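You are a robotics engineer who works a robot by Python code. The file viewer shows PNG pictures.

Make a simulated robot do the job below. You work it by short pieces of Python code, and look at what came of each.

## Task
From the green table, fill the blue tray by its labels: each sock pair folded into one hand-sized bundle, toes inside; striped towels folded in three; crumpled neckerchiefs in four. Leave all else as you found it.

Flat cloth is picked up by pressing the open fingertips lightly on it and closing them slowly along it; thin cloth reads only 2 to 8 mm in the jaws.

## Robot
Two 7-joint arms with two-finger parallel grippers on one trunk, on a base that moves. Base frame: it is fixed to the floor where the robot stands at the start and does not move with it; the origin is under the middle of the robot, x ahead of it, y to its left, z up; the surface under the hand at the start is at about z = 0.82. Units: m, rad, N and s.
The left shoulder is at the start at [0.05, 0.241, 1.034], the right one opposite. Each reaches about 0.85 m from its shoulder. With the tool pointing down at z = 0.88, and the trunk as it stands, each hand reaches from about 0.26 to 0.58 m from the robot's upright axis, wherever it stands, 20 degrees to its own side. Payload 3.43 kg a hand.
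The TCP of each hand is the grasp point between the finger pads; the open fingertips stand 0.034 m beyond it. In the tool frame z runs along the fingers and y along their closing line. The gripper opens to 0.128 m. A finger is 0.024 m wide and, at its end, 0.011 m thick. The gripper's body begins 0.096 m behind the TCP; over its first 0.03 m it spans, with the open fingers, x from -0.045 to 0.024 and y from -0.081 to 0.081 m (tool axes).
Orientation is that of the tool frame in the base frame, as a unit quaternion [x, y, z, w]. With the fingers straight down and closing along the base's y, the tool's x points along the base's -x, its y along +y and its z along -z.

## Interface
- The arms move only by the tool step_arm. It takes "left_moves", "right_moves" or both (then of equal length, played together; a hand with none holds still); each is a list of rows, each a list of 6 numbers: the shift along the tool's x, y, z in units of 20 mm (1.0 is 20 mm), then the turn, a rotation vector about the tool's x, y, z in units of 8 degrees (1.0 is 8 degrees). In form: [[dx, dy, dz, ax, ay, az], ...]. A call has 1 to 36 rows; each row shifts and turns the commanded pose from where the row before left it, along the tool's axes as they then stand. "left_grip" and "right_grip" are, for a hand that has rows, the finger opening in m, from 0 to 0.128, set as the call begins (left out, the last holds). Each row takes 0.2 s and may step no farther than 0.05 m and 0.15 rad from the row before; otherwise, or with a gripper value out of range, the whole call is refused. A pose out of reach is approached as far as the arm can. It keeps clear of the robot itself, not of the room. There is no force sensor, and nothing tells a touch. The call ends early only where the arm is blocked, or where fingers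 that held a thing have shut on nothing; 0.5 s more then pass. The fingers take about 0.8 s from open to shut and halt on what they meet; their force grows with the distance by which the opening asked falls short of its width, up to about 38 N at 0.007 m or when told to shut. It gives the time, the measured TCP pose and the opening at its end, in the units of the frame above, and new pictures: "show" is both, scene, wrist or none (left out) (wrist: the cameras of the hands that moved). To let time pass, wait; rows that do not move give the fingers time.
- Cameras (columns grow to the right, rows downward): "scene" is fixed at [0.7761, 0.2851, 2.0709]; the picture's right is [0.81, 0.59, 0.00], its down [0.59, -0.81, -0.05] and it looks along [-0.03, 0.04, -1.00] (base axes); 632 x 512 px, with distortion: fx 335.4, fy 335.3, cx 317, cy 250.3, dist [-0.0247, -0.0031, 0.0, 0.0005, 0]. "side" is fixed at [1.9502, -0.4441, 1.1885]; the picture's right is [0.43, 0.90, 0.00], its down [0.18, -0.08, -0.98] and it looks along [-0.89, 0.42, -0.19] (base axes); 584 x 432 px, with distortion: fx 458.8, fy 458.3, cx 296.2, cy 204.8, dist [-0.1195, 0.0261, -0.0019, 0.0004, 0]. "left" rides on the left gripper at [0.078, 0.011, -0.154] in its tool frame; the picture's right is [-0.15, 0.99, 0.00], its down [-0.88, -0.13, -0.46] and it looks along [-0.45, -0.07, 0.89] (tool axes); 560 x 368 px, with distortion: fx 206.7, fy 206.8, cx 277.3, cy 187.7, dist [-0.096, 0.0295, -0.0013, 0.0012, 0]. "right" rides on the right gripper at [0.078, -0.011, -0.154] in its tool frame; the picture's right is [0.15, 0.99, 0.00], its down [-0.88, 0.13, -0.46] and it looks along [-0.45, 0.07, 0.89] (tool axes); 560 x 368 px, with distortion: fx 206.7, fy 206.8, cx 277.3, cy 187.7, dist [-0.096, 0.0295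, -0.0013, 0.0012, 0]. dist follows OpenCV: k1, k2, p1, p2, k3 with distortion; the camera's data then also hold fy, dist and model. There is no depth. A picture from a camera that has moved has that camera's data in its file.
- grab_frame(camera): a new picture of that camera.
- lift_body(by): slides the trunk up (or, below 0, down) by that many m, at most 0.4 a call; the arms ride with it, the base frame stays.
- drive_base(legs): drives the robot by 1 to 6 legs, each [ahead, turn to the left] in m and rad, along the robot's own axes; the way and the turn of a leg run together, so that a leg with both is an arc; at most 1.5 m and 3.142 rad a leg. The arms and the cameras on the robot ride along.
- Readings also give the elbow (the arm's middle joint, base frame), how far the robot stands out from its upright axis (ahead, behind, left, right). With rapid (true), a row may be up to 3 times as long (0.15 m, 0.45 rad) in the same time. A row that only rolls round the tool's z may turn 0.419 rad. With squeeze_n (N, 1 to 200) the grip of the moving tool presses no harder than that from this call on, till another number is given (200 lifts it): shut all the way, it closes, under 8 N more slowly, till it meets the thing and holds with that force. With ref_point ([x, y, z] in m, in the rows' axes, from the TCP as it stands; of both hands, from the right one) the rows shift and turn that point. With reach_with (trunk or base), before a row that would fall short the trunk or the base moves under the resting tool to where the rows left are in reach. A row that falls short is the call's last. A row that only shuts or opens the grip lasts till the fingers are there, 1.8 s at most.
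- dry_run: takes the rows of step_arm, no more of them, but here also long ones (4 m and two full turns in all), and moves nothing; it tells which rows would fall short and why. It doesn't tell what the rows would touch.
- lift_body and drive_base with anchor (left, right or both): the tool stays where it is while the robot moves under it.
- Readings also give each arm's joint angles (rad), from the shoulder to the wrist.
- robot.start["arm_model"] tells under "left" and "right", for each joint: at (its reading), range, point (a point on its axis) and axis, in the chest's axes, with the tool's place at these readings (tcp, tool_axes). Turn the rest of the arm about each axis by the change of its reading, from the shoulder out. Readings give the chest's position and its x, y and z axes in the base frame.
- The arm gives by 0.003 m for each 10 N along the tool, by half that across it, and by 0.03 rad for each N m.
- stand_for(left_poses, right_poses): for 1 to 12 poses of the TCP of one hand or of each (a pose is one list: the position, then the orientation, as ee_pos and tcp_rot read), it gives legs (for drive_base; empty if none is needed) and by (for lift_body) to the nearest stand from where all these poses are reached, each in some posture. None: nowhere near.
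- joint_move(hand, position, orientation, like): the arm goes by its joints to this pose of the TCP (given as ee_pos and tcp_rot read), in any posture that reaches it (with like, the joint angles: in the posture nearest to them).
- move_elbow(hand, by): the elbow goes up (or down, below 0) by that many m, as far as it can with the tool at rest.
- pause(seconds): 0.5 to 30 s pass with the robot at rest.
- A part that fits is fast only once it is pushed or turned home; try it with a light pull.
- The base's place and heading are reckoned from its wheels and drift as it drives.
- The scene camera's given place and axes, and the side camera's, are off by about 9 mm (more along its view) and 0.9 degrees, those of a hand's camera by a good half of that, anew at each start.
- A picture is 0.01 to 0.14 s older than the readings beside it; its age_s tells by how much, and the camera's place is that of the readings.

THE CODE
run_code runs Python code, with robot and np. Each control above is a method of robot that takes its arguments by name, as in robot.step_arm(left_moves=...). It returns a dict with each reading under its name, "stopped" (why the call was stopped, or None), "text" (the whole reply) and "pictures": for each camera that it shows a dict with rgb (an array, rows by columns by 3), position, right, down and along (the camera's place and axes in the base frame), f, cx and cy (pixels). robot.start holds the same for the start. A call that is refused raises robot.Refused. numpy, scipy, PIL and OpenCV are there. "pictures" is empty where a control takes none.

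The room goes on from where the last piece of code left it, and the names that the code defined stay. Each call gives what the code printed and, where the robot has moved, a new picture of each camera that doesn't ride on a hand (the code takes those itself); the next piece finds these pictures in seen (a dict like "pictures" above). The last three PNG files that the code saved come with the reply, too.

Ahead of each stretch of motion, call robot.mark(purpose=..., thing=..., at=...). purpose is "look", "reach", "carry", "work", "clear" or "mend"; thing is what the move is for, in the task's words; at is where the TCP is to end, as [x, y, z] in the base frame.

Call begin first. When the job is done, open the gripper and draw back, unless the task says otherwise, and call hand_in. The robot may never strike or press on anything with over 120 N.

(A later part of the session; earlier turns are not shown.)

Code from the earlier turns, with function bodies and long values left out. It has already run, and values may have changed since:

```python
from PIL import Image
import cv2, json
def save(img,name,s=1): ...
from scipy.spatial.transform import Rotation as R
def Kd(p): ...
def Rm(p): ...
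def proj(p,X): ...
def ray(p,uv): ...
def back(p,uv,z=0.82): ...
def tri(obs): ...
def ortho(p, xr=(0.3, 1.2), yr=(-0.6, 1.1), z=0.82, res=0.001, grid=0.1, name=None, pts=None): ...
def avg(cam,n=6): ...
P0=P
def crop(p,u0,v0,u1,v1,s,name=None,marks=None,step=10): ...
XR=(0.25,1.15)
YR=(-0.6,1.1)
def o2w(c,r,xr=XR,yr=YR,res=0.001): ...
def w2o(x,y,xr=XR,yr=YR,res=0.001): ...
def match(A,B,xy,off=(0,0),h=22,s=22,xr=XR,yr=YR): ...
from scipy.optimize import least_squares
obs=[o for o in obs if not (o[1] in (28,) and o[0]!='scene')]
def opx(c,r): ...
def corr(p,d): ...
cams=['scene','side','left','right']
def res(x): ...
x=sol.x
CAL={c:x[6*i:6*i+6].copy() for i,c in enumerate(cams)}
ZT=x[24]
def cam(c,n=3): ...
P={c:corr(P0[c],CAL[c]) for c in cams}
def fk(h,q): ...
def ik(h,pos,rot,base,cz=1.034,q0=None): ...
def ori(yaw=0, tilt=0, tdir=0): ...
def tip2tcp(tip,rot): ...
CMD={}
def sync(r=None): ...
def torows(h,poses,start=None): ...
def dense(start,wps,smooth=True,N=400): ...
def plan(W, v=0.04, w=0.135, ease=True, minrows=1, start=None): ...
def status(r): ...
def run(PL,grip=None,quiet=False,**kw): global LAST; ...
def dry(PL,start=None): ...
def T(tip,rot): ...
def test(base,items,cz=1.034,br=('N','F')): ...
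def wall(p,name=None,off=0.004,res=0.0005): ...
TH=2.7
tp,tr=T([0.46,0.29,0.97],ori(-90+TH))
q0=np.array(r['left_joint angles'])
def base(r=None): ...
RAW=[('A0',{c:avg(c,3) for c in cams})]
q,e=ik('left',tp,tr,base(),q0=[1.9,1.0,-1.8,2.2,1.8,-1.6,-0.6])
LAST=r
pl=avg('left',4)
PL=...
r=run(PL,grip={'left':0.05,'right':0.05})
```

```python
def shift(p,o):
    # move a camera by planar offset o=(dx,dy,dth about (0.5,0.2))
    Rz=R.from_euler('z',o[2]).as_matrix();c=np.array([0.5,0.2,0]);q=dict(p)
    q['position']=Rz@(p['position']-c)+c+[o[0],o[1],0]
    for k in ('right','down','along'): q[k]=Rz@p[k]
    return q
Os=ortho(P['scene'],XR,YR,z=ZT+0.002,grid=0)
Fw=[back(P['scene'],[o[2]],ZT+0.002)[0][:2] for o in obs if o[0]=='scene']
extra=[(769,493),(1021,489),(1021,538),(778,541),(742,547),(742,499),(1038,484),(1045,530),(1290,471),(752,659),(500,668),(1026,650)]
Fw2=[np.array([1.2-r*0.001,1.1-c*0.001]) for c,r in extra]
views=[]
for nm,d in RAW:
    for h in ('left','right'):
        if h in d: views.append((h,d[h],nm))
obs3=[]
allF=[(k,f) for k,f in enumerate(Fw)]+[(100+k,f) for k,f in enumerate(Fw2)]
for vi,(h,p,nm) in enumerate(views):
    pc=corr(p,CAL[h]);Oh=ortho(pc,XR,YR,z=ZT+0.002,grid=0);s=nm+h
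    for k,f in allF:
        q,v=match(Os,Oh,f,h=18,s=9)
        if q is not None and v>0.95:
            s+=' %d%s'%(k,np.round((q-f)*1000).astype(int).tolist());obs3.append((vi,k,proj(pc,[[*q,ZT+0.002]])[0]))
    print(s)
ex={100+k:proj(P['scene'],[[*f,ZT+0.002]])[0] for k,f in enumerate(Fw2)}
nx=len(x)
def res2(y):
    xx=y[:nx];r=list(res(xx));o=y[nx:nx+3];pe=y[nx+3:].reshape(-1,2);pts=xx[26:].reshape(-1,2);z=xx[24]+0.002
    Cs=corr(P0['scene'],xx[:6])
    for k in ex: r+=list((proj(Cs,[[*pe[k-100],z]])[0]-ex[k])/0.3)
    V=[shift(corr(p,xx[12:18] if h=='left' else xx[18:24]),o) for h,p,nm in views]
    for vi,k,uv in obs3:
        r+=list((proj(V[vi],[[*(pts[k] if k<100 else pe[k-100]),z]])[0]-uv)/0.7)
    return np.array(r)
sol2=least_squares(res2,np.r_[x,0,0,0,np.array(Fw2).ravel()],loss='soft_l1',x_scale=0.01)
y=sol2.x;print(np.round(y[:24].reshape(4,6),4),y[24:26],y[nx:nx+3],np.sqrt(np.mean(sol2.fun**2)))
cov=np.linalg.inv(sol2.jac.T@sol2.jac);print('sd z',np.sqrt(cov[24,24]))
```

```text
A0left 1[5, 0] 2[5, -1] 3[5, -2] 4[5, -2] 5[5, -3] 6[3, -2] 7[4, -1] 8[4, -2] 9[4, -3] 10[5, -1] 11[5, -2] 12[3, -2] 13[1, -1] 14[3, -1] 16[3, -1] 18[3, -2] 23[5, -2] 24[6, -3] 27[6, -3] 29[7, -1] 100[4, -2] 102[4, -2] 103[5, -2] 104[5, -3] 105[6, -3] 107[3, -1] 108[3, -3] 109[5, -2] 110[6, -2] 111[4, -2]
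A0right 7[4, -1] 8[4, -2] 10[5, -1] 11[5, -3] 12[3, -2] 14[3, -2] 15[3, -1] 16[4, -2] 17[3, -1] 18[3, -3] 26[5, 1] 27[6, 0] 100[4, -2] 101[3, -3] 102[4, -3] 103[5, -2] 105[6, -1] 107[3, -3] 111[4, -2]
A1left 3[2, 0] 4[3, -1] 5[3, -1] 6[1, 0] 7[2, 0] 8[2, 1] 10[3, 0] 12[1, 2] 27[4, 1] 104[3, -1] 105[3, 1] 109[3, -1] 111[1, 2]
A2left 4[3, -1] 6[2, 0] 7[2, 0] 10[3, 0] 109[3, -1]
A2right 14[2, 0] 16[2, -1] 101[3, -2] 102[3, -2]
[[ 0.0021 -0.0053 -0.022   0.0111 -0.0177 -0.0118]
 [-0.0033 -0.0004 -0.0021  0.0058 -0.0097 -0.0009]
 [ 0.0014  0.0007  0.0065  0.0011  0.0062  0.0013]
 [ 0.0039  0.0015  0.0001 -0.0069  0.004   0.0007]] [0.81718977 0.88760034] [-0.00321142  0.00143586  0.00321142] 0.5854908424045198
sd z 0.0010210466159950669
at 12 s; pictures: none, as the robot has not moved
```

```python
CAL={c:y[6*i:6*i+6].copy() for i,c in enumerate(cams)};ZT=0.817;OFF=y[nx:nx+3].copy()
def cam(c,n=3):
    p=corr(avg(c,n),CAL[c])
    if c in('scene','side'):
        Rz=R.from_euler('z',-OFF[2]).as_matrix();cc=np.array([0.5,0.2,0]);p['position']=Rz@(p['position']-cc-[OFF[0],OFF[1],0])+cc
        for k in ('right','down','along'): p[k]=Rz@p[k]
    return p
def look(xr,yr,cs=('scene','left','right'),z=None,res=0.0007,grid=0.05,name='o.png',pts=None):
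    global PP
    PP={c:cam(c) for c in cs};ims=[]
    for c in cs:
        ortho(PP[c],xr,yr,z=z or ZT+0.003,res=res,grid=grid,name='/tmp/_t.png',pts=pts);ims.append(np.array(Image.open('/tmp/_t.png')))
    Image.fromarray(np.hstack(ims)).save(name)
def hands(name='h.png',cs=('left','right'),box=(130,60,430,270),s=2.6):
    ims=[]
    for c in cs:
        im=crop(avg(c,3),*box,s,step=0).astype(float)
        ims.append((255*(im/255)**0.75).astype(np.uint8))
    Image.fromarray(np.hstack(ims)).save(name)
def mask_of(p,xr,yr,seed,tol=22,z=None,res=0.001):
    im=ortho(p,xr,yr,z=z or ZT+0.003,res=res,grid=0);lab=cv2.cvtColor(cv2.GaussianBlur(im,(0,0),1),cv2.COLOR_RGB2LAB).astype(float)
    return im,lab
look((0.33,0.76),(0.02,0.38),pts=[(0.382,0.297),(0.384,0.108)])
```

```text
at 12 s; pictures: _t.png, o.png
```

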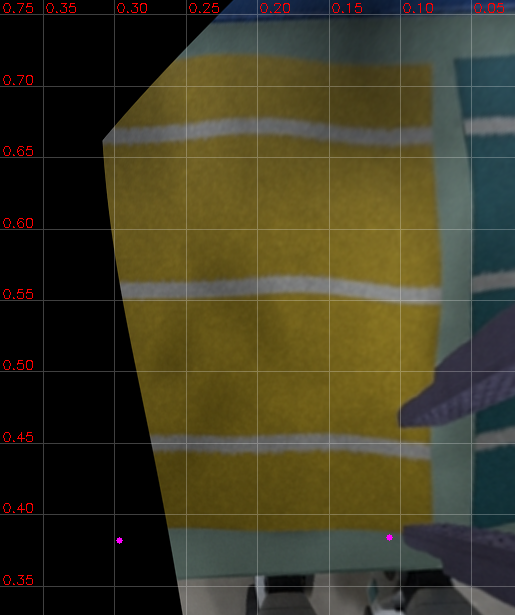

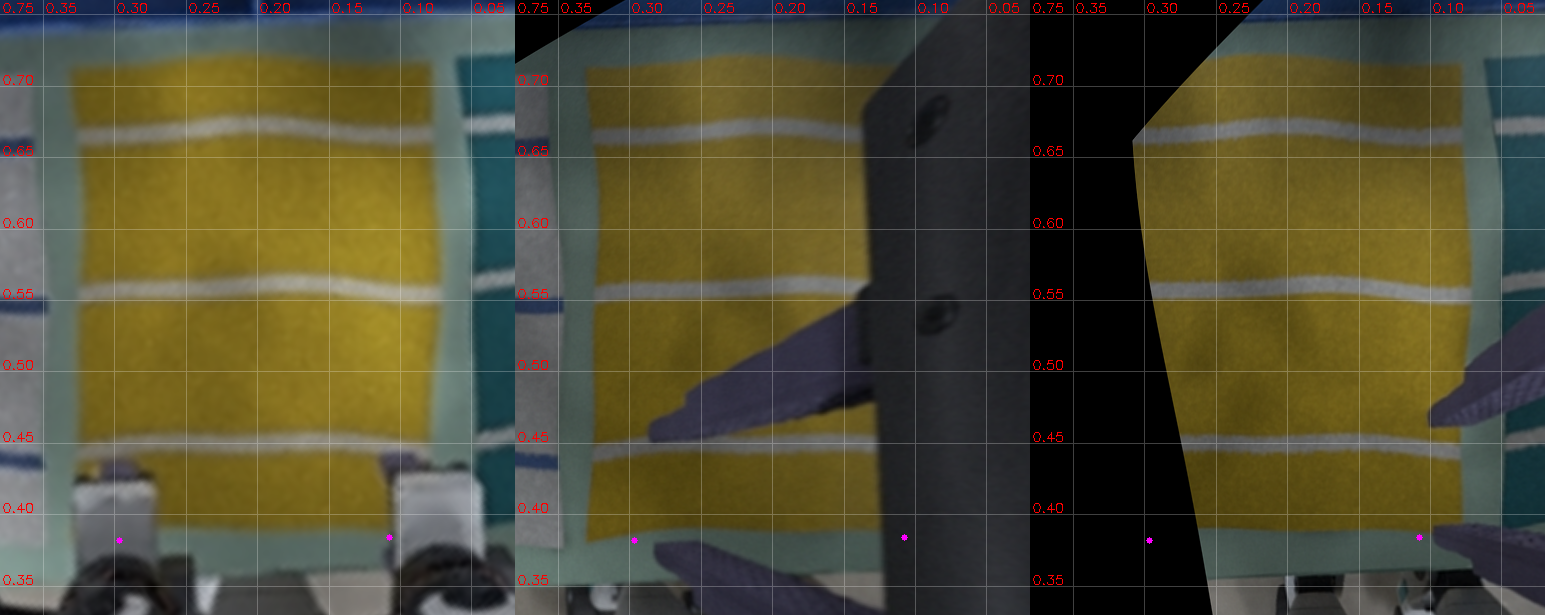

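```python
_ortho=ortho
def ortho_img(p,xr,yr,z,res,grid,pts=None):
    im=_ortho(p,xr,yr,z=z,res=res,grid=0);ov=im.copy()
    gx=np.arange(np.ceil(xr[0]/grid-1e-6)*grid,xr[1],grid);gy=np.arange(np.ceil(yr[0]/grid-1e-6)*grid,yr[1],grid)
    for g in gx: r=int(round((xr[1]-g)/res));cv2.line(ov,(0,r),(im.shape[1],r),(255,255,255),1)
    for g in gy: c=int(round((yr[1]-g)/res));cv2.line(ov,(c,0),(c,im.shape[0]),(255,255,255),1)
    im=cv2.addWeighted(im,0.8,ov,0.2,0);im=(255*(im/255.)**0.8).astype(np.uint8)
    for g in gx: cv2.putText(im,'%.2f'%g,(2,int(round((xr[1]-g)/res))-2),0,0.42,(255,0,0),1)
    for g in gy: cv2.putText(im,'%.2f'%g,(int(round((yr[1]-g)/res))+2,im.shape[0]-4),0,0.42,(255,0,0),1)
    for q in (pts if pts is not None else []): cv2.circle(im,(int(round((yr[1]-q[1])/res)),int(round((xr[1]-q[0])/res))),3,(255,0,255),-1)
    return im
def look(xr,yr,cs=('scene','left','right'),z=None,res=0.0007,grid=0.05,name='o.png',pts=None):
    global PP
    PP={c:cam(c) for c in cs}
    Image.fromarray(np.hstack([ortho_img(PP[c],xr,yr,z or ZT+0.003,res,grid,pts) for c in cs])).save(name)
V=ori(-90)
robot.mark(purpose='reach',thing='yellow striped towel',at=[0.42,0.297,0.852])
PL=plan({'left':[T([0.420,0.297,0.835],V)],'right':[T([0.422,0.110,0.835],V)]},v=0.025)
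P2=plan({'left':[T([0.420,0.297,0.8175],V)],'right':[T([0.422,0.110,0.8175],V)]},v=0.007,start={h:PL[h][-1] for h in PL})
def cat(*Ls): return {h:sum([L[h] for L in Ls],[]) for h in Ls[0]}
r=run(cat(PL,P2));hands()
```

```text
left tip [0.4197 0.297  0.8214] err mm [-0.3 -0.1  3.9] deg 0.4 w 0.0503 q [1.98, 1.23, -1.75, 2.47, 1.81, -1.59, -0.36] el [0.295, 0.57, 1.081]
right tip [0.422  0.1098 0.8213] err mm [ 0.  -0.1  3.8] deg 0.2 w 0.05 q [2.31, -0.07, -1.94, 1.91, -0.91, 1.03, 0.11] el [0.436, -0.152, 1.236]
t 13.5 base [0.143, 0.0408, 0.038] chest [0.1463, 0.0379, 1.0348] stopped None
at 14 s; pictures: scene, side, h.png
```

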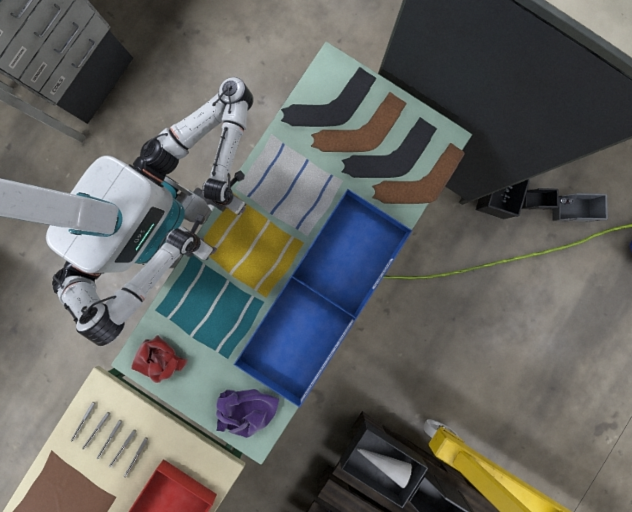

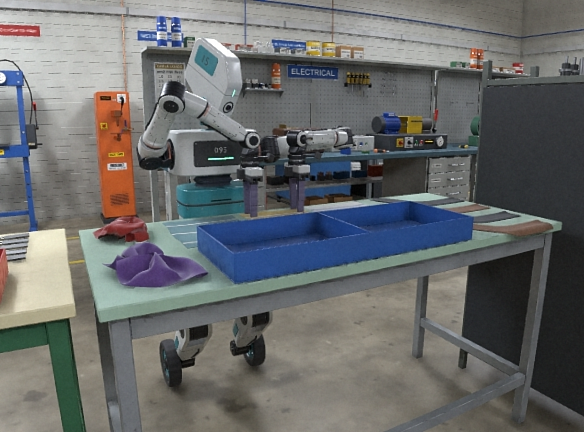

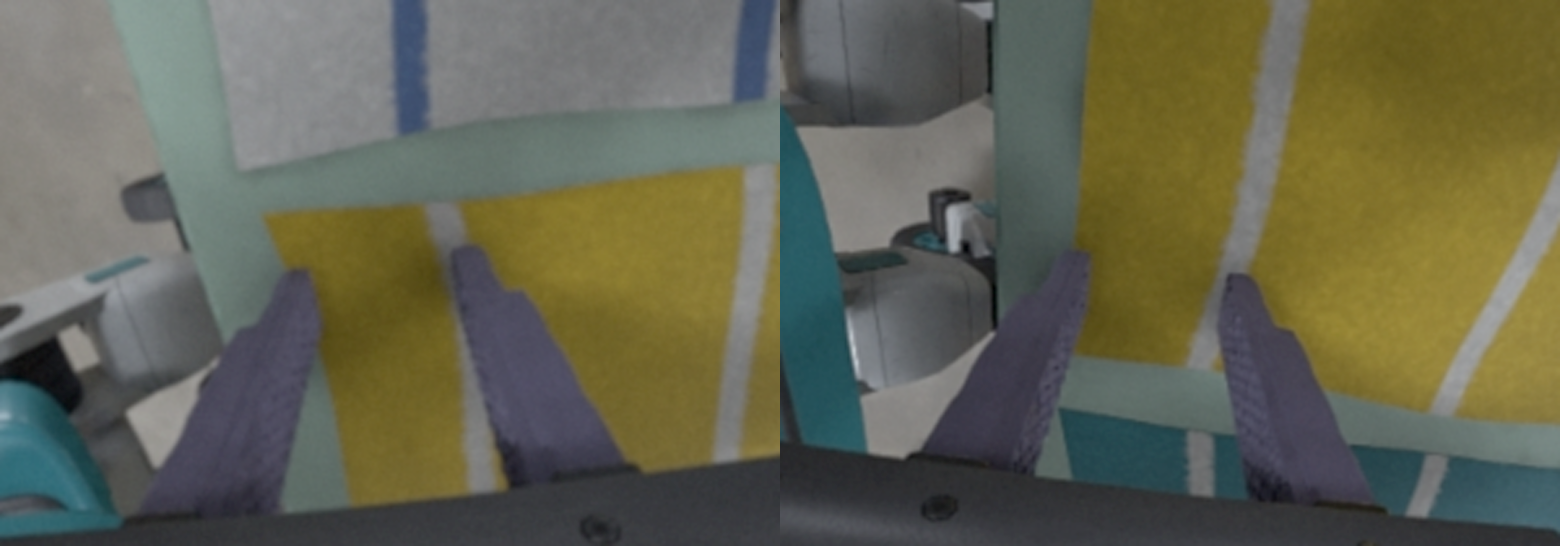

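```python
def hold(hs,n=1,dz=0): return {h:[(CMD[h][0]+[0,0,dz],CMD[h][1])]*n for h in hs}
LR=('left','right')
robot.mark(purpose='reach',thing='yellow striped towel',at=[0.42,0.297,0.853])
r=run(hold(LR,7,0.001),grip={'left':0,'right':0},squeeze_n=25);hands()
```

```text
left tip [0.4195 0.2964 0.8215] err mm [-0.6 -0.6  3. ] deg 0.3 w 0.0083 q [1.98, 1.23, -1.75, 2.48, 1.82, -1.59, -0.36] el [0.295, 0.57, 1.08]
right tip [0.4223 0.1102 0.8214] err mm [0.3 0.2 2.9] deg 0.2 w 0.0057 q [2.3, -0.07, -1.94, 1.91, -0.91, 1.03, 0.11] el [0.437, -0.154, 1.235]
t 15.4 base [0.143, 0.0408, 0.038] chest [0.1466, 0.038, 1.0342] stopped None
at 16 s; pictures: scene, side, h.png
```

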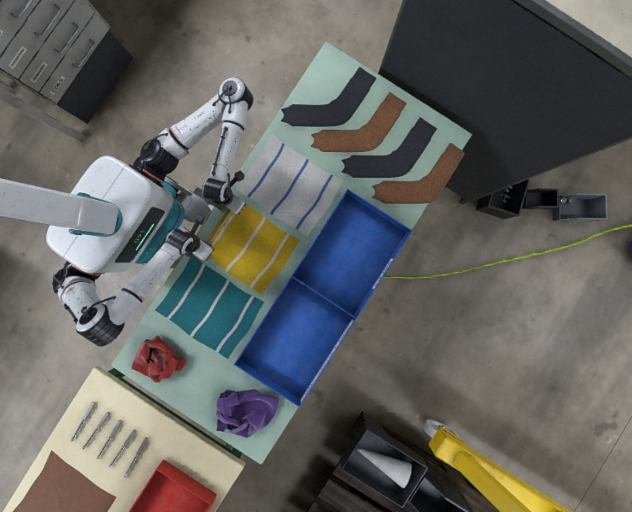

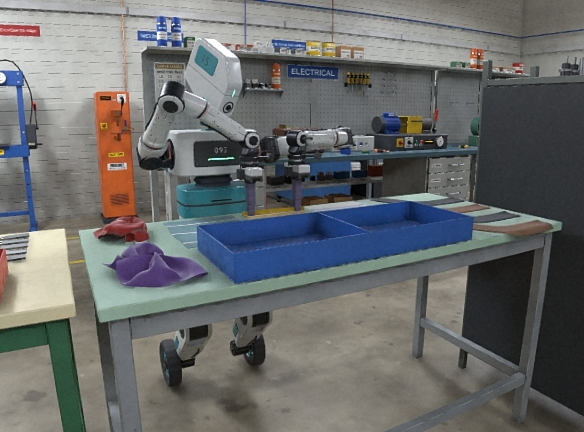

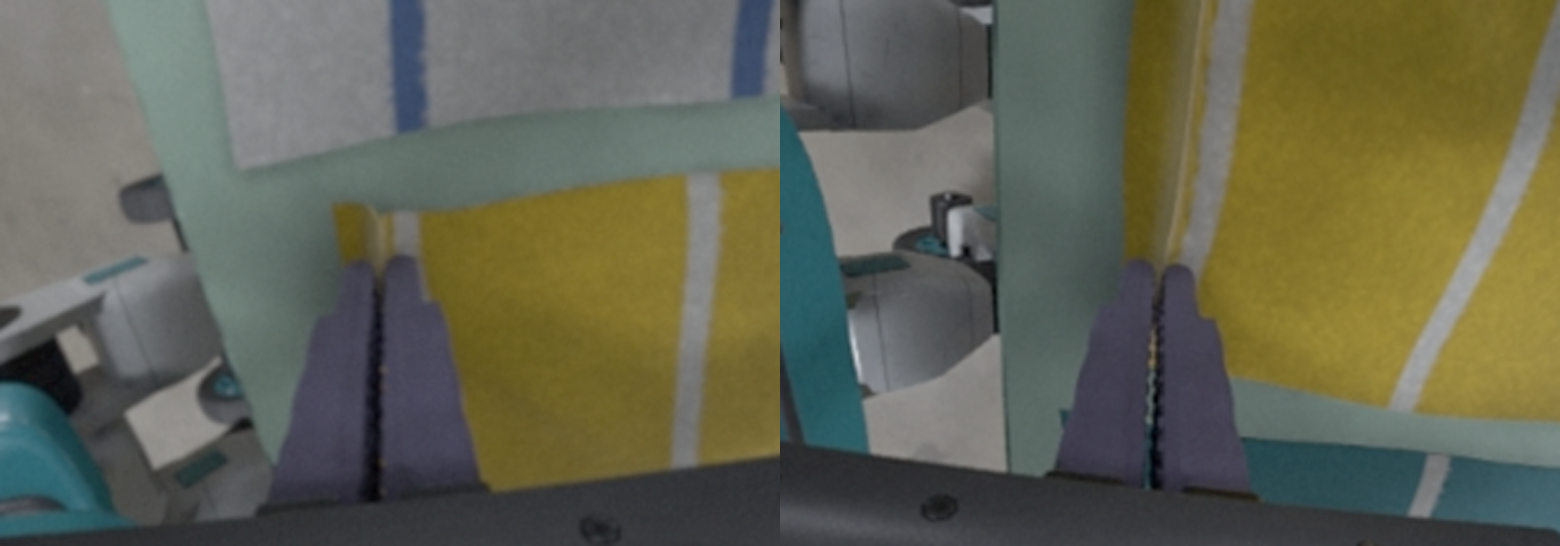

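```python
yl,yr_=0.297,0.110
def both(wps,ys,yaw=-90,dx=(0,0)):
    return {h:[T([w[0]+d,yy,w[1]],ori(yaw,w[2])) for w in wps] for h,yy,d in zip(LR,ys,dx)}
W=both([(0.428,0.855,-3),(0.462,0.895,-15),(0.505,0.888,-28),(0.523,0.848,-38)],(yl,yr_),dx=(0,0.002))
PL=plan(W,v=0.018,w=0.09);dry(PL);print(len(PL['left']))
```

```text
every row is in reach
13
at 16 s; pictures: scene, side
```

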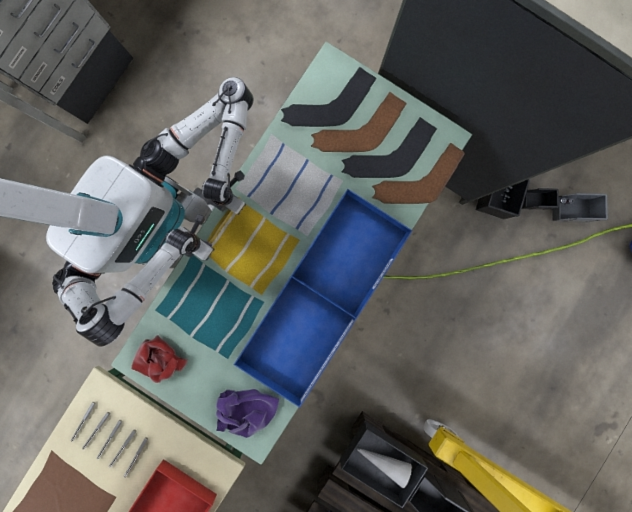

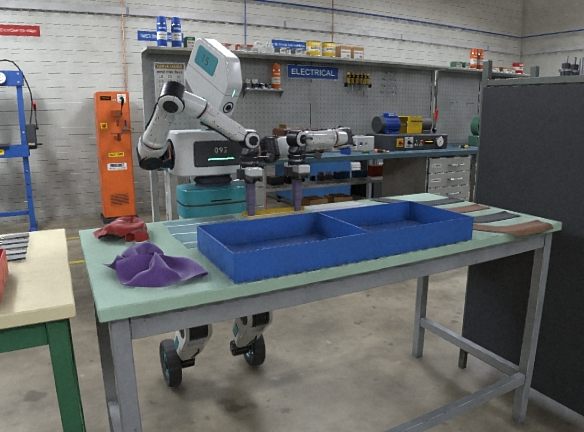

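```python
robot.mark(purpose='work',thing='yellow striped towel',at=[0.544,0.297,0.875])
r=run(PL);hands()
look((0.33,0.76),(0.02,0.38))
crop(cam('side'),180,150,400,250,6,'b.png');
```

```text
left tip [0.5227 0.2974 0.8479] err mm [-0.2  0.4 -0.1] deg 0.1 w 0.0025 q [1.86, 0.63, -1.95, 1.35, 2.24, -1.95, -0.9] el [0.437, 0.457, 1.101]
right tip [0.5248 0.1103 0.8473] err mm [-0.2  0.3 -0.7] deg 0.3 w 0.0025 q [1.78, -0.18, -1.94, 0.79, -0.6, 1.84, -0.6] el [0.499, -0.119, 1.091]
t 18.8 base [0.143, 0.0408, 0.038] chest [0.147, 0.0384, 1.035] stopped None
at 19 s; pictures: scene, side, h.png, o.png, b.png
```

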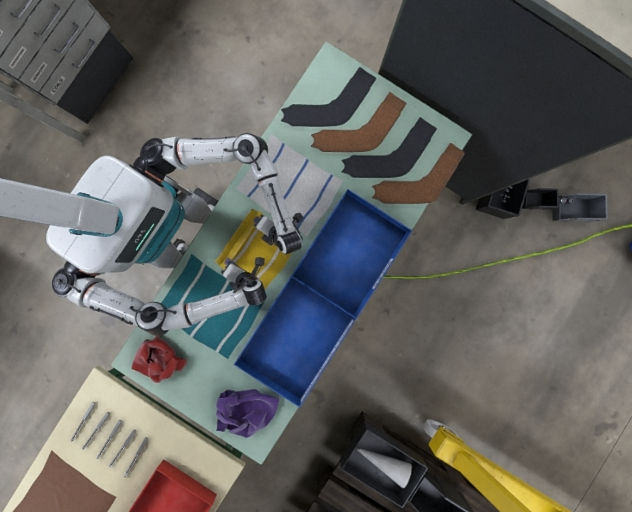

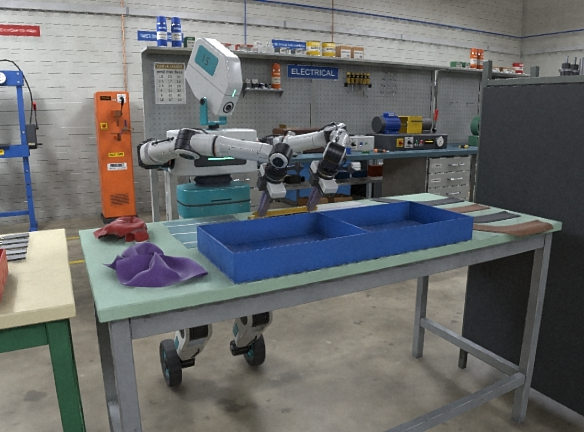

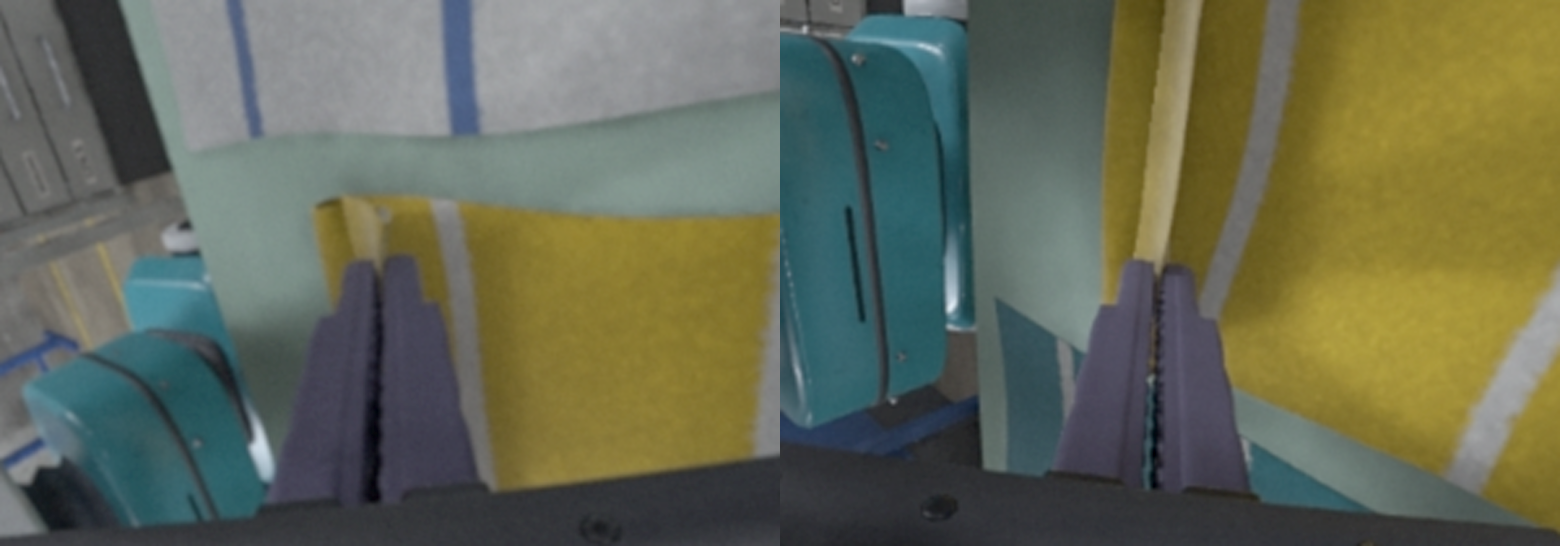

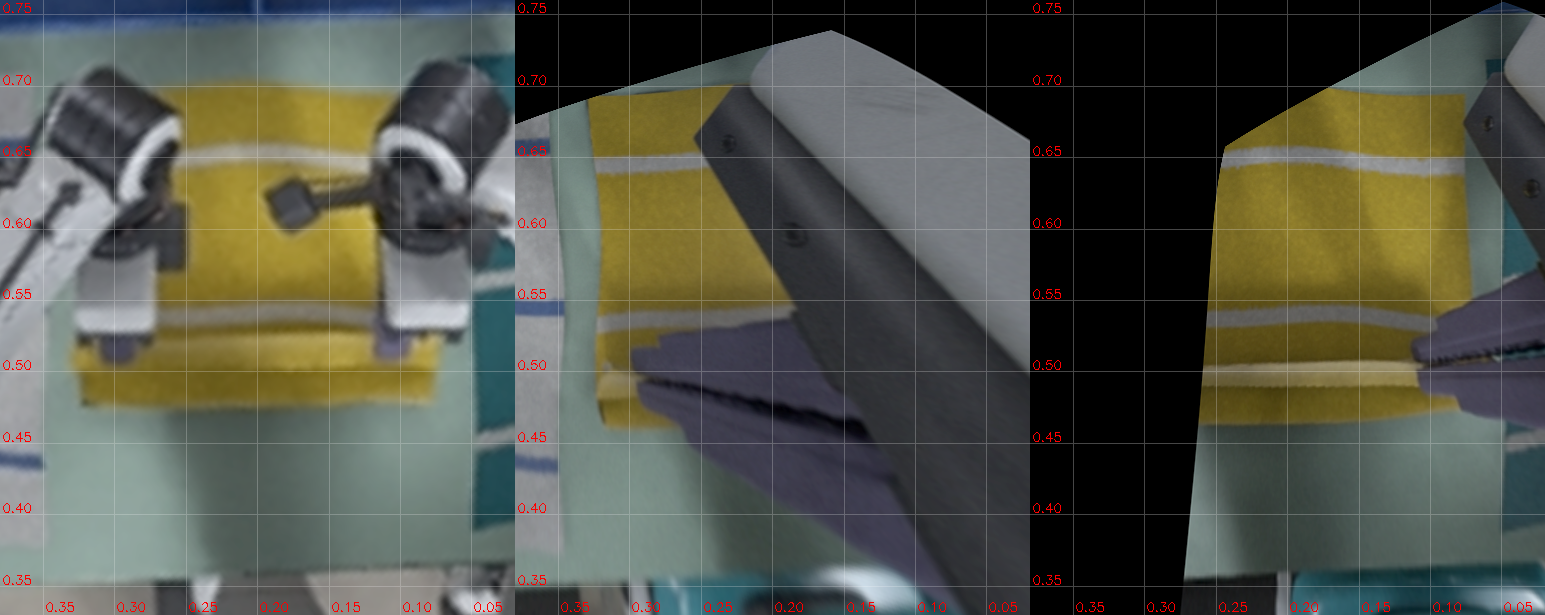

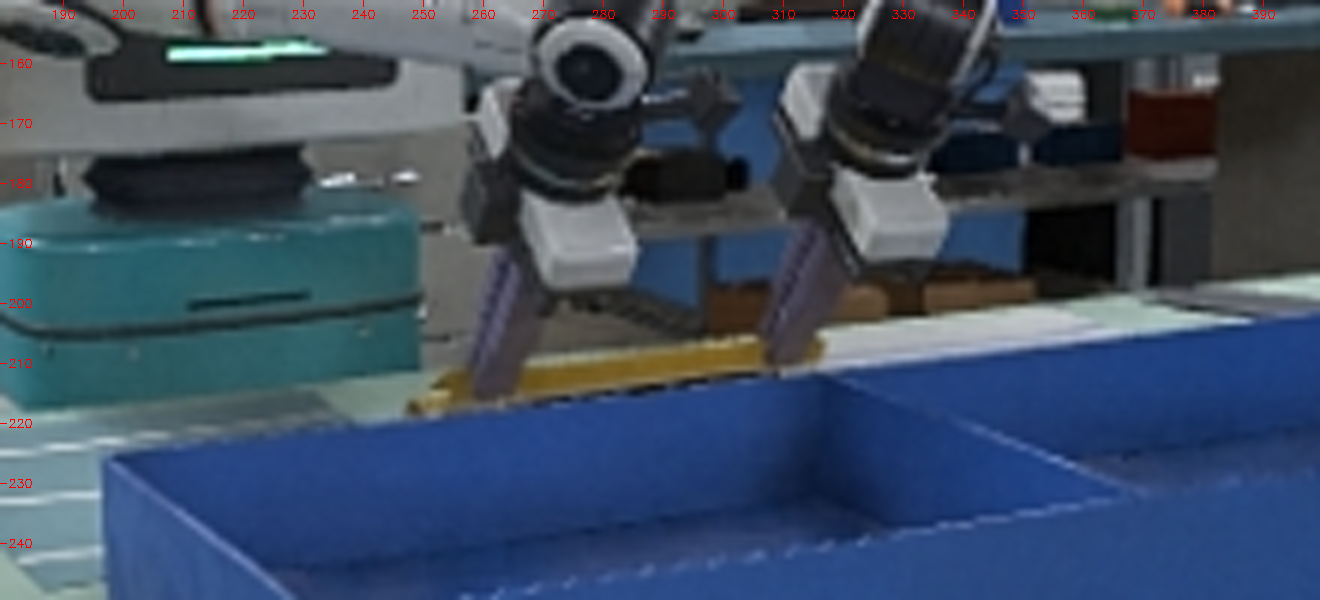

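```python
robot.mark(purpose='clear',thing='yellow striped towel',at=[0.6,0.297,0.91])
W=both([(0.530,0.848,-38)],(yl,yr_),dx=(0,0.002))
PL=plan(W,minrows=4,ease=False)
r=run(PL,grip={'left':0.035,'right':0.035});hands()
```

```text
left tip [0.5299 0.297  0.8479] err mm [-0.   0.  -0.1] deg 0.1 w 0.0345 q [1.84, 0.61, -1.95, 1.31, 2.24, -1.96, -0.92] el [0.441, 0.451, 1.1]
right tip [0.5325 0.1098 0.8481] err mm [ 0.5 -0.2  0.1] deg 0.3 w 0.0345 q [1.77, -0.2, -1.94, 0.73, -0.61, 1.87, -0.62] el [0.498, -0.112, 1.087]
t 20.0 base [0.143, 0.0408, 0.038] chest [0.147, 0.0384, 1.035] stopped None
at 20 s; pictures: scene, side, h.png
```

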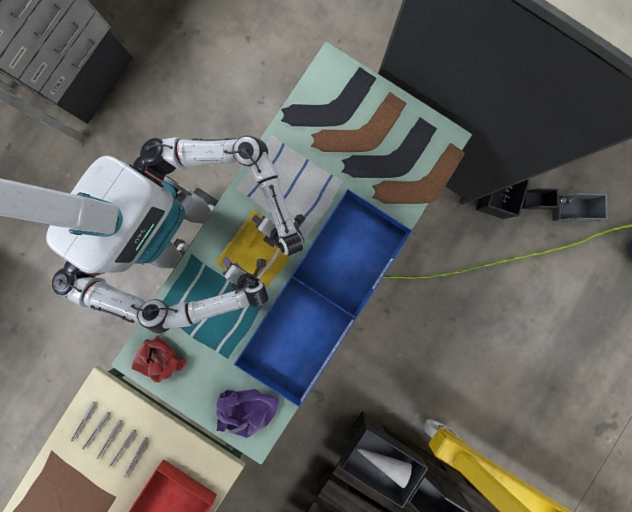

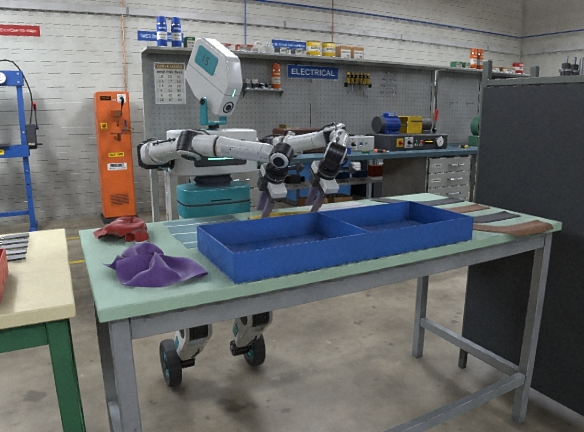

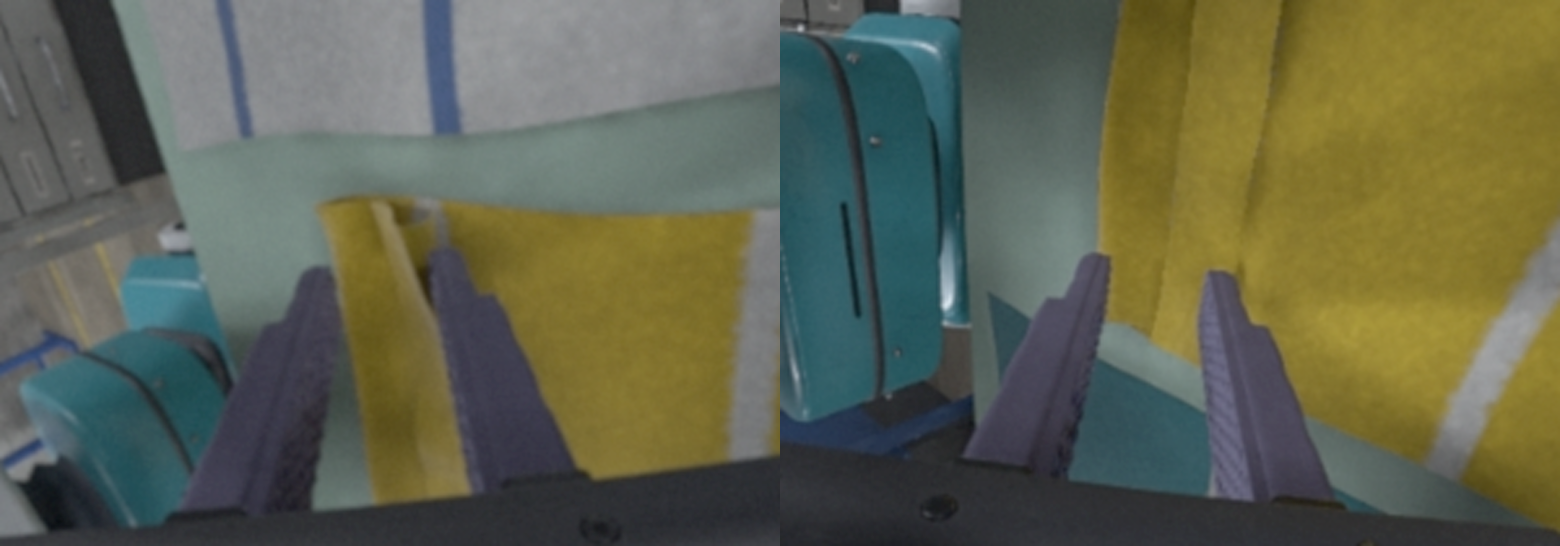

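```python
look((0.42,0.72),(0.04,0.36),z=0.828,res=0.0006)
hands(box=(200,0,400,250),s=3.8)
crop(cam('side'),230,190,340,230,12,'b.png');
```

```text
at 20 s; pictures: o.png, h.png, b.png
```

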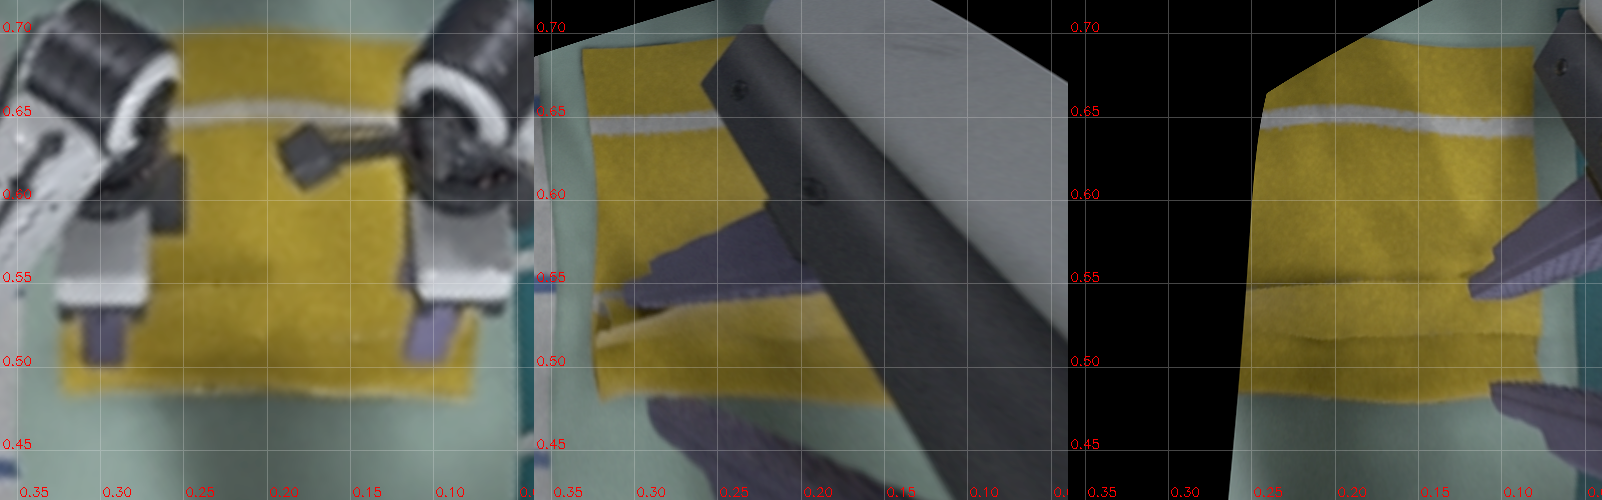

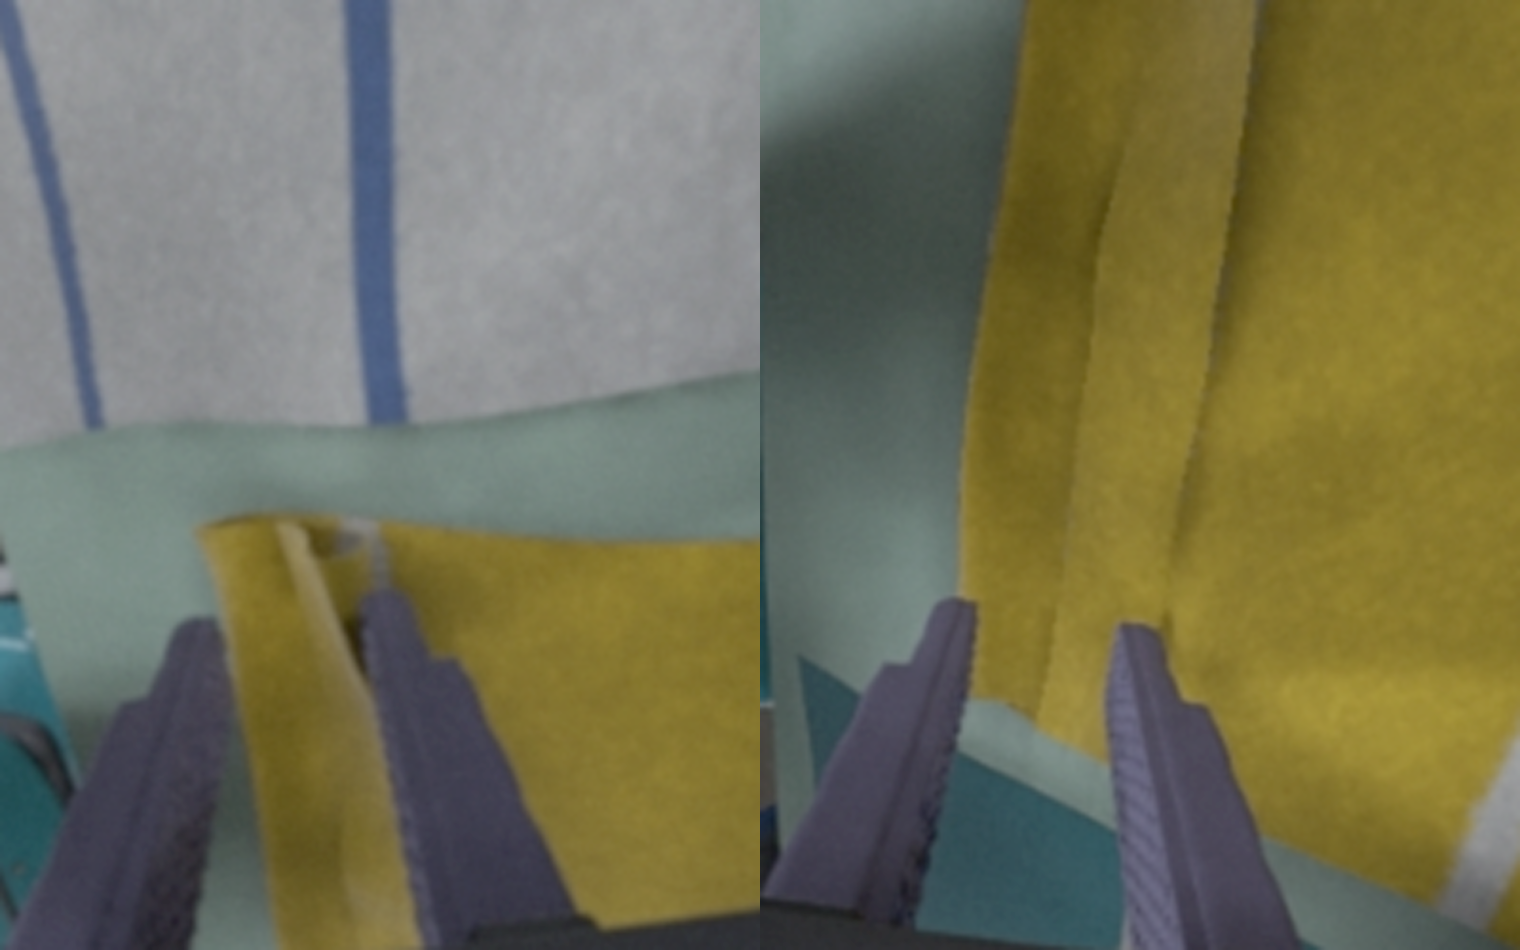

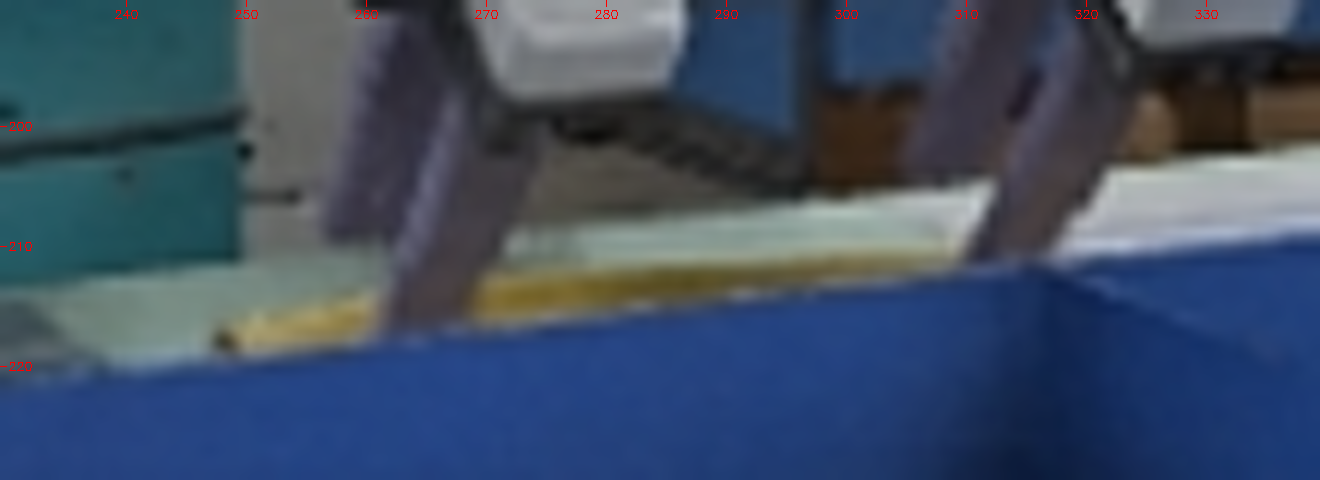

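```python
ZC=0.8213
def approach(W,v=0.035,slow=0.014,vs=0.007):
    # last waypoint is the contact; the last `slow` m go slowly
    W1={h:W[h][:-1]+[(W[h][-1][0]+[0,0,slow],W[h][-1][1])] for h in W}
    A=plan(W1,v=v);B=plan({h:[W[h][-1]] for h in W},v=vs,start={h:A[h][-1] for h in A})
    return cat(A,B)
robot.mark(purpose='mend',thing='yellow striped towel',at=[0.59,0.295,0.853])
yl,yr_=0.293,0.112
W=both([(0.555,0.868,-24),(0.588,0.862,-4),(0.590,ZC-0.0028,0)],(yl,yr_))
PL=approach(W,v=0.025);dry(PL)
r=run(PL,grip={'left':0.046,'right':0.046});hands()
```

```text
every row is in reach
left tip [0.5902 0.2927 0.8221] err mm [ 0.3 -0.5  3.6] deg 0.4 w 0.0465 q [1.98, 0.85, -1.92, 1.82, 1.82, -1.48, -0.7] el [0.385, 0.509, 1.116]
right tip [0.5907 0.1115 0.8213] err mm [ 0.6 -0.5  2.8] deg 0.2 w 0.0455 q [2.07, -0.07, -2.04, 1.36, -0.95, 1.25, -0.34] el [0.478, -0.154, 1.174]
t 22.7 base [0.143, 0.0408, 0.038] chest [0.1463, 0.0381, 1.0354] stopped None
at 23 s; pictures: scene, side, h.png
```

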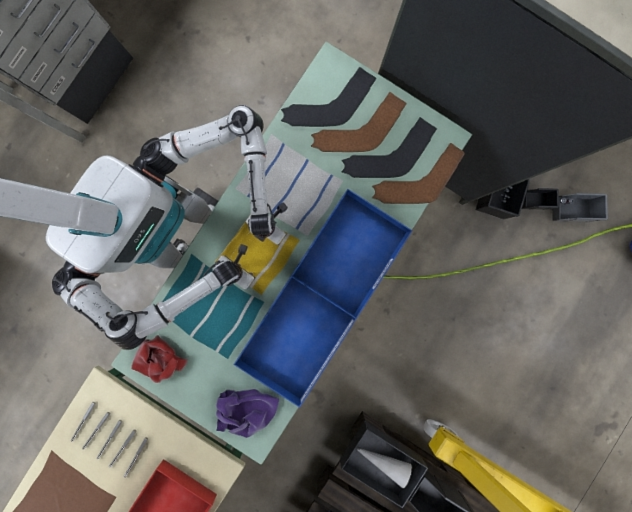

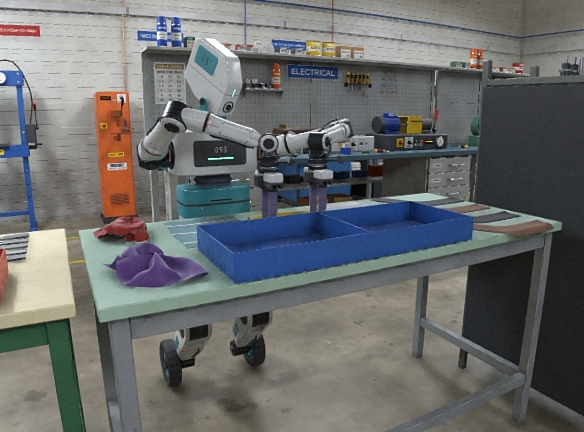

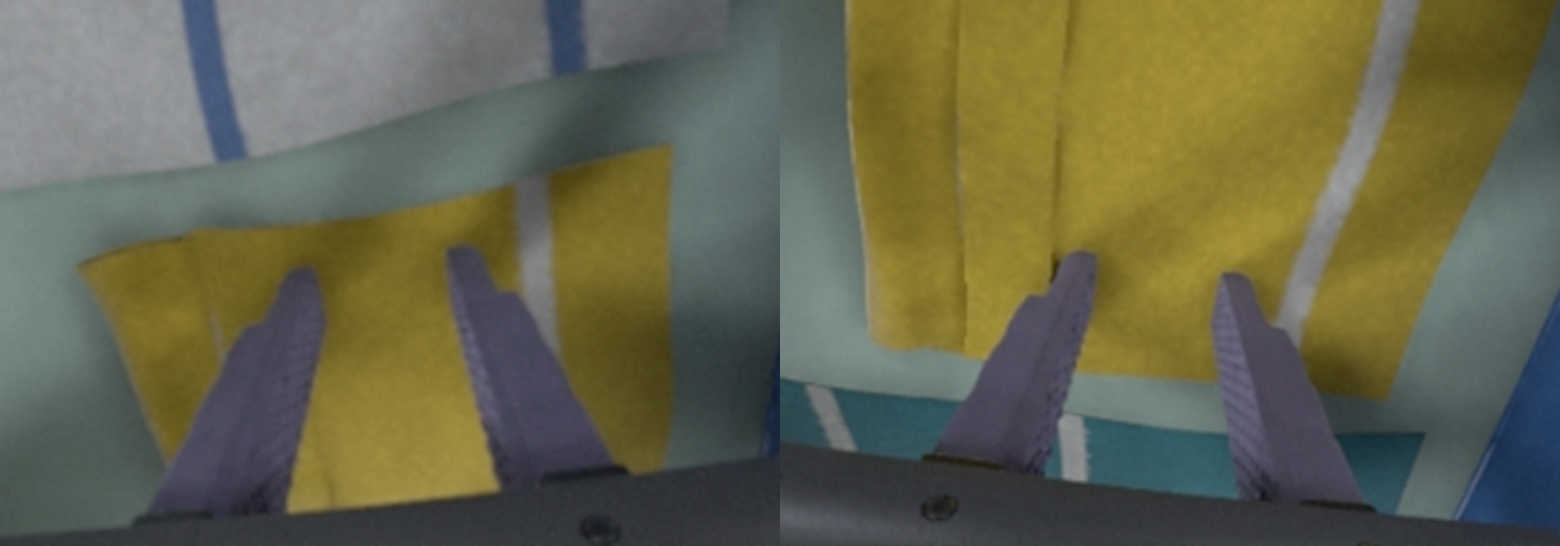

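```python
r=run(hold(LR,7),grip={'left':0,'right':0},squeeze_n=25);hands()
robot.mark(purpose='carry',thing='yellow striped towel',at=[0.63,0.25,1.14])
def pair(x,yc,z,tilt,half=0.0905,ang=0,yaw=-90):
    a=np.radians(ang);d=np.array([-np.sin(a),np.cos(a),0])*half;c=np.array([x,yc,z]);ro=ori(yaw+ang,tilt,ang)
    return {'left':T(c+d,ro),'right':T(c-d,ro)}
def seq(*ps): return {h:[p[h] for p in ps] for h in ps[0]}
PL=plan(seq(pair(0.588,0.2025,0.92,3),pair(0.595,0.195,1.03,15),pair(0.64,0.16,1.11,30)),v=0.03);dry(PL)
if min(r['left_width'],r['right_width'])>0.0015:
    r=run(PL)
    pl=cam('left');pr=cam('right')
    save(np.hstack([pl['rgb'],pr['rgb']]),'l.png',1.5)
    Image.fromarray(np.vstack([wall(pl),wall(pr)])).save('w.png')
    crop(cam('side'),180,90,400,250,5,'b.png');
```

```text
left tip [0.5893 0.2922 0.8221] err mm [-0.6 -0.8  3.6] deg 0.3 w 0.0 q [1.98, 0.86, -1.92, 1.82, 1.82, -1.48, -0.7] el [0.385, 0.509, 1.115]
right tip [0.5907 0.1118 0.8214] err mm [ 0.6 -0.2  2.9] deg 0.3 w 0.0022 q [2.07, -0.06, -2.04, 1.36, -0.95, 1.25, -0.34] el [0.478, -0.155, 1.174]
t 29.1 base [0.143, 0.0408, 0.038] chest [0.1463, 0.038, 1.0351] stopped None
every row is in reach
at 29 s; pictures: scene, side, h.png
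```

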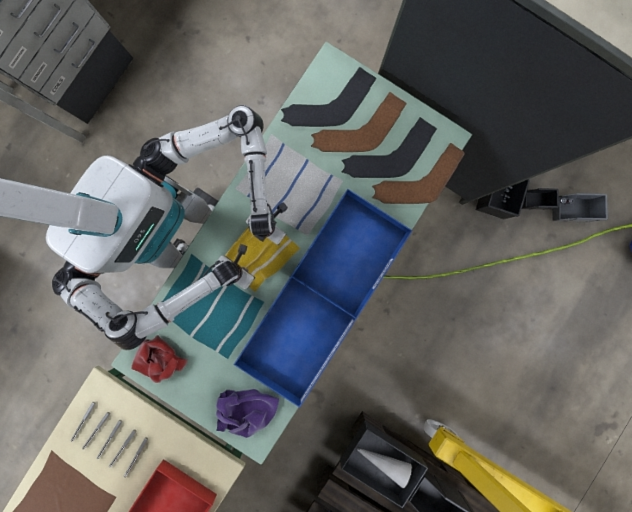

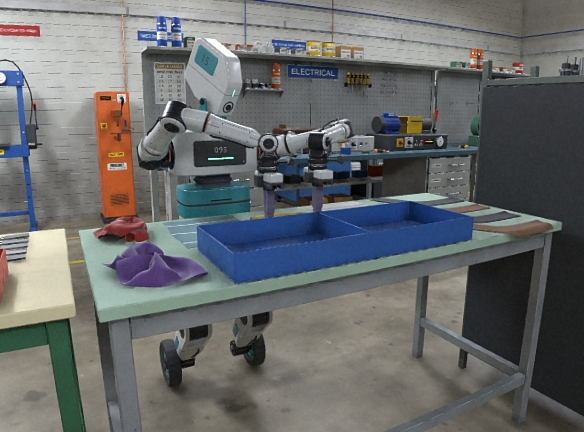

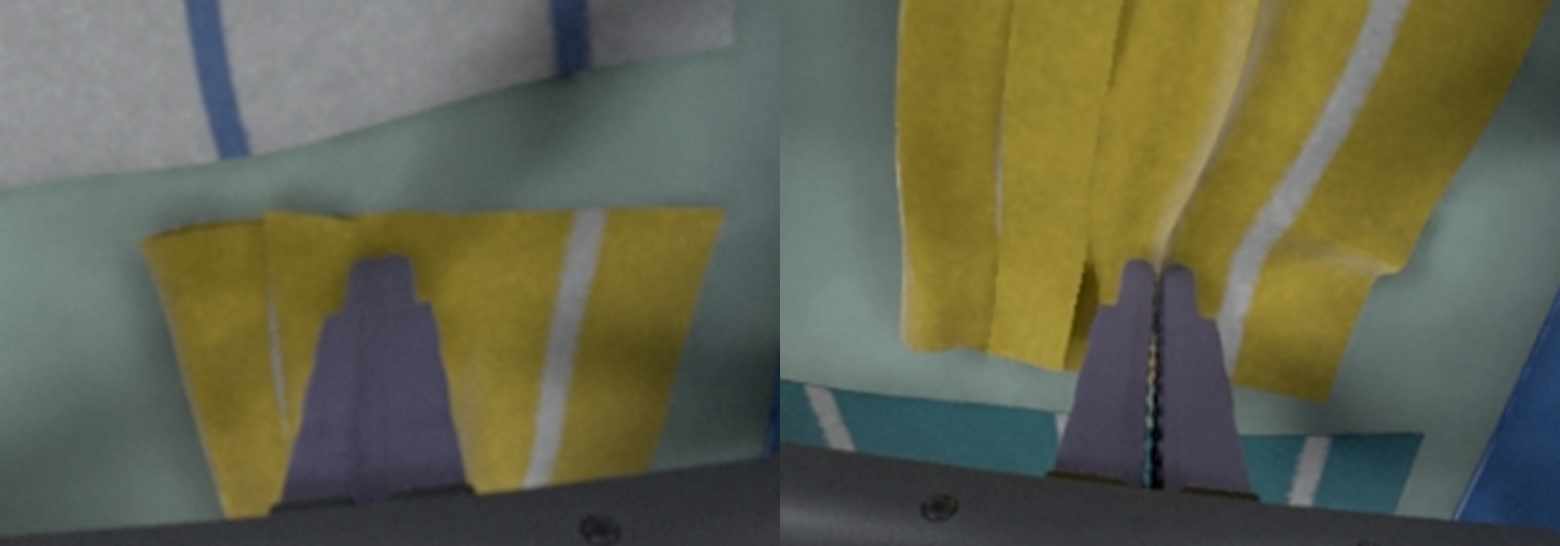

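```python
look((0.46,0.76),(0.04,0.38),z=0.822,res=0.0006)
```

```text
at 29 s; pictures: o.png
```

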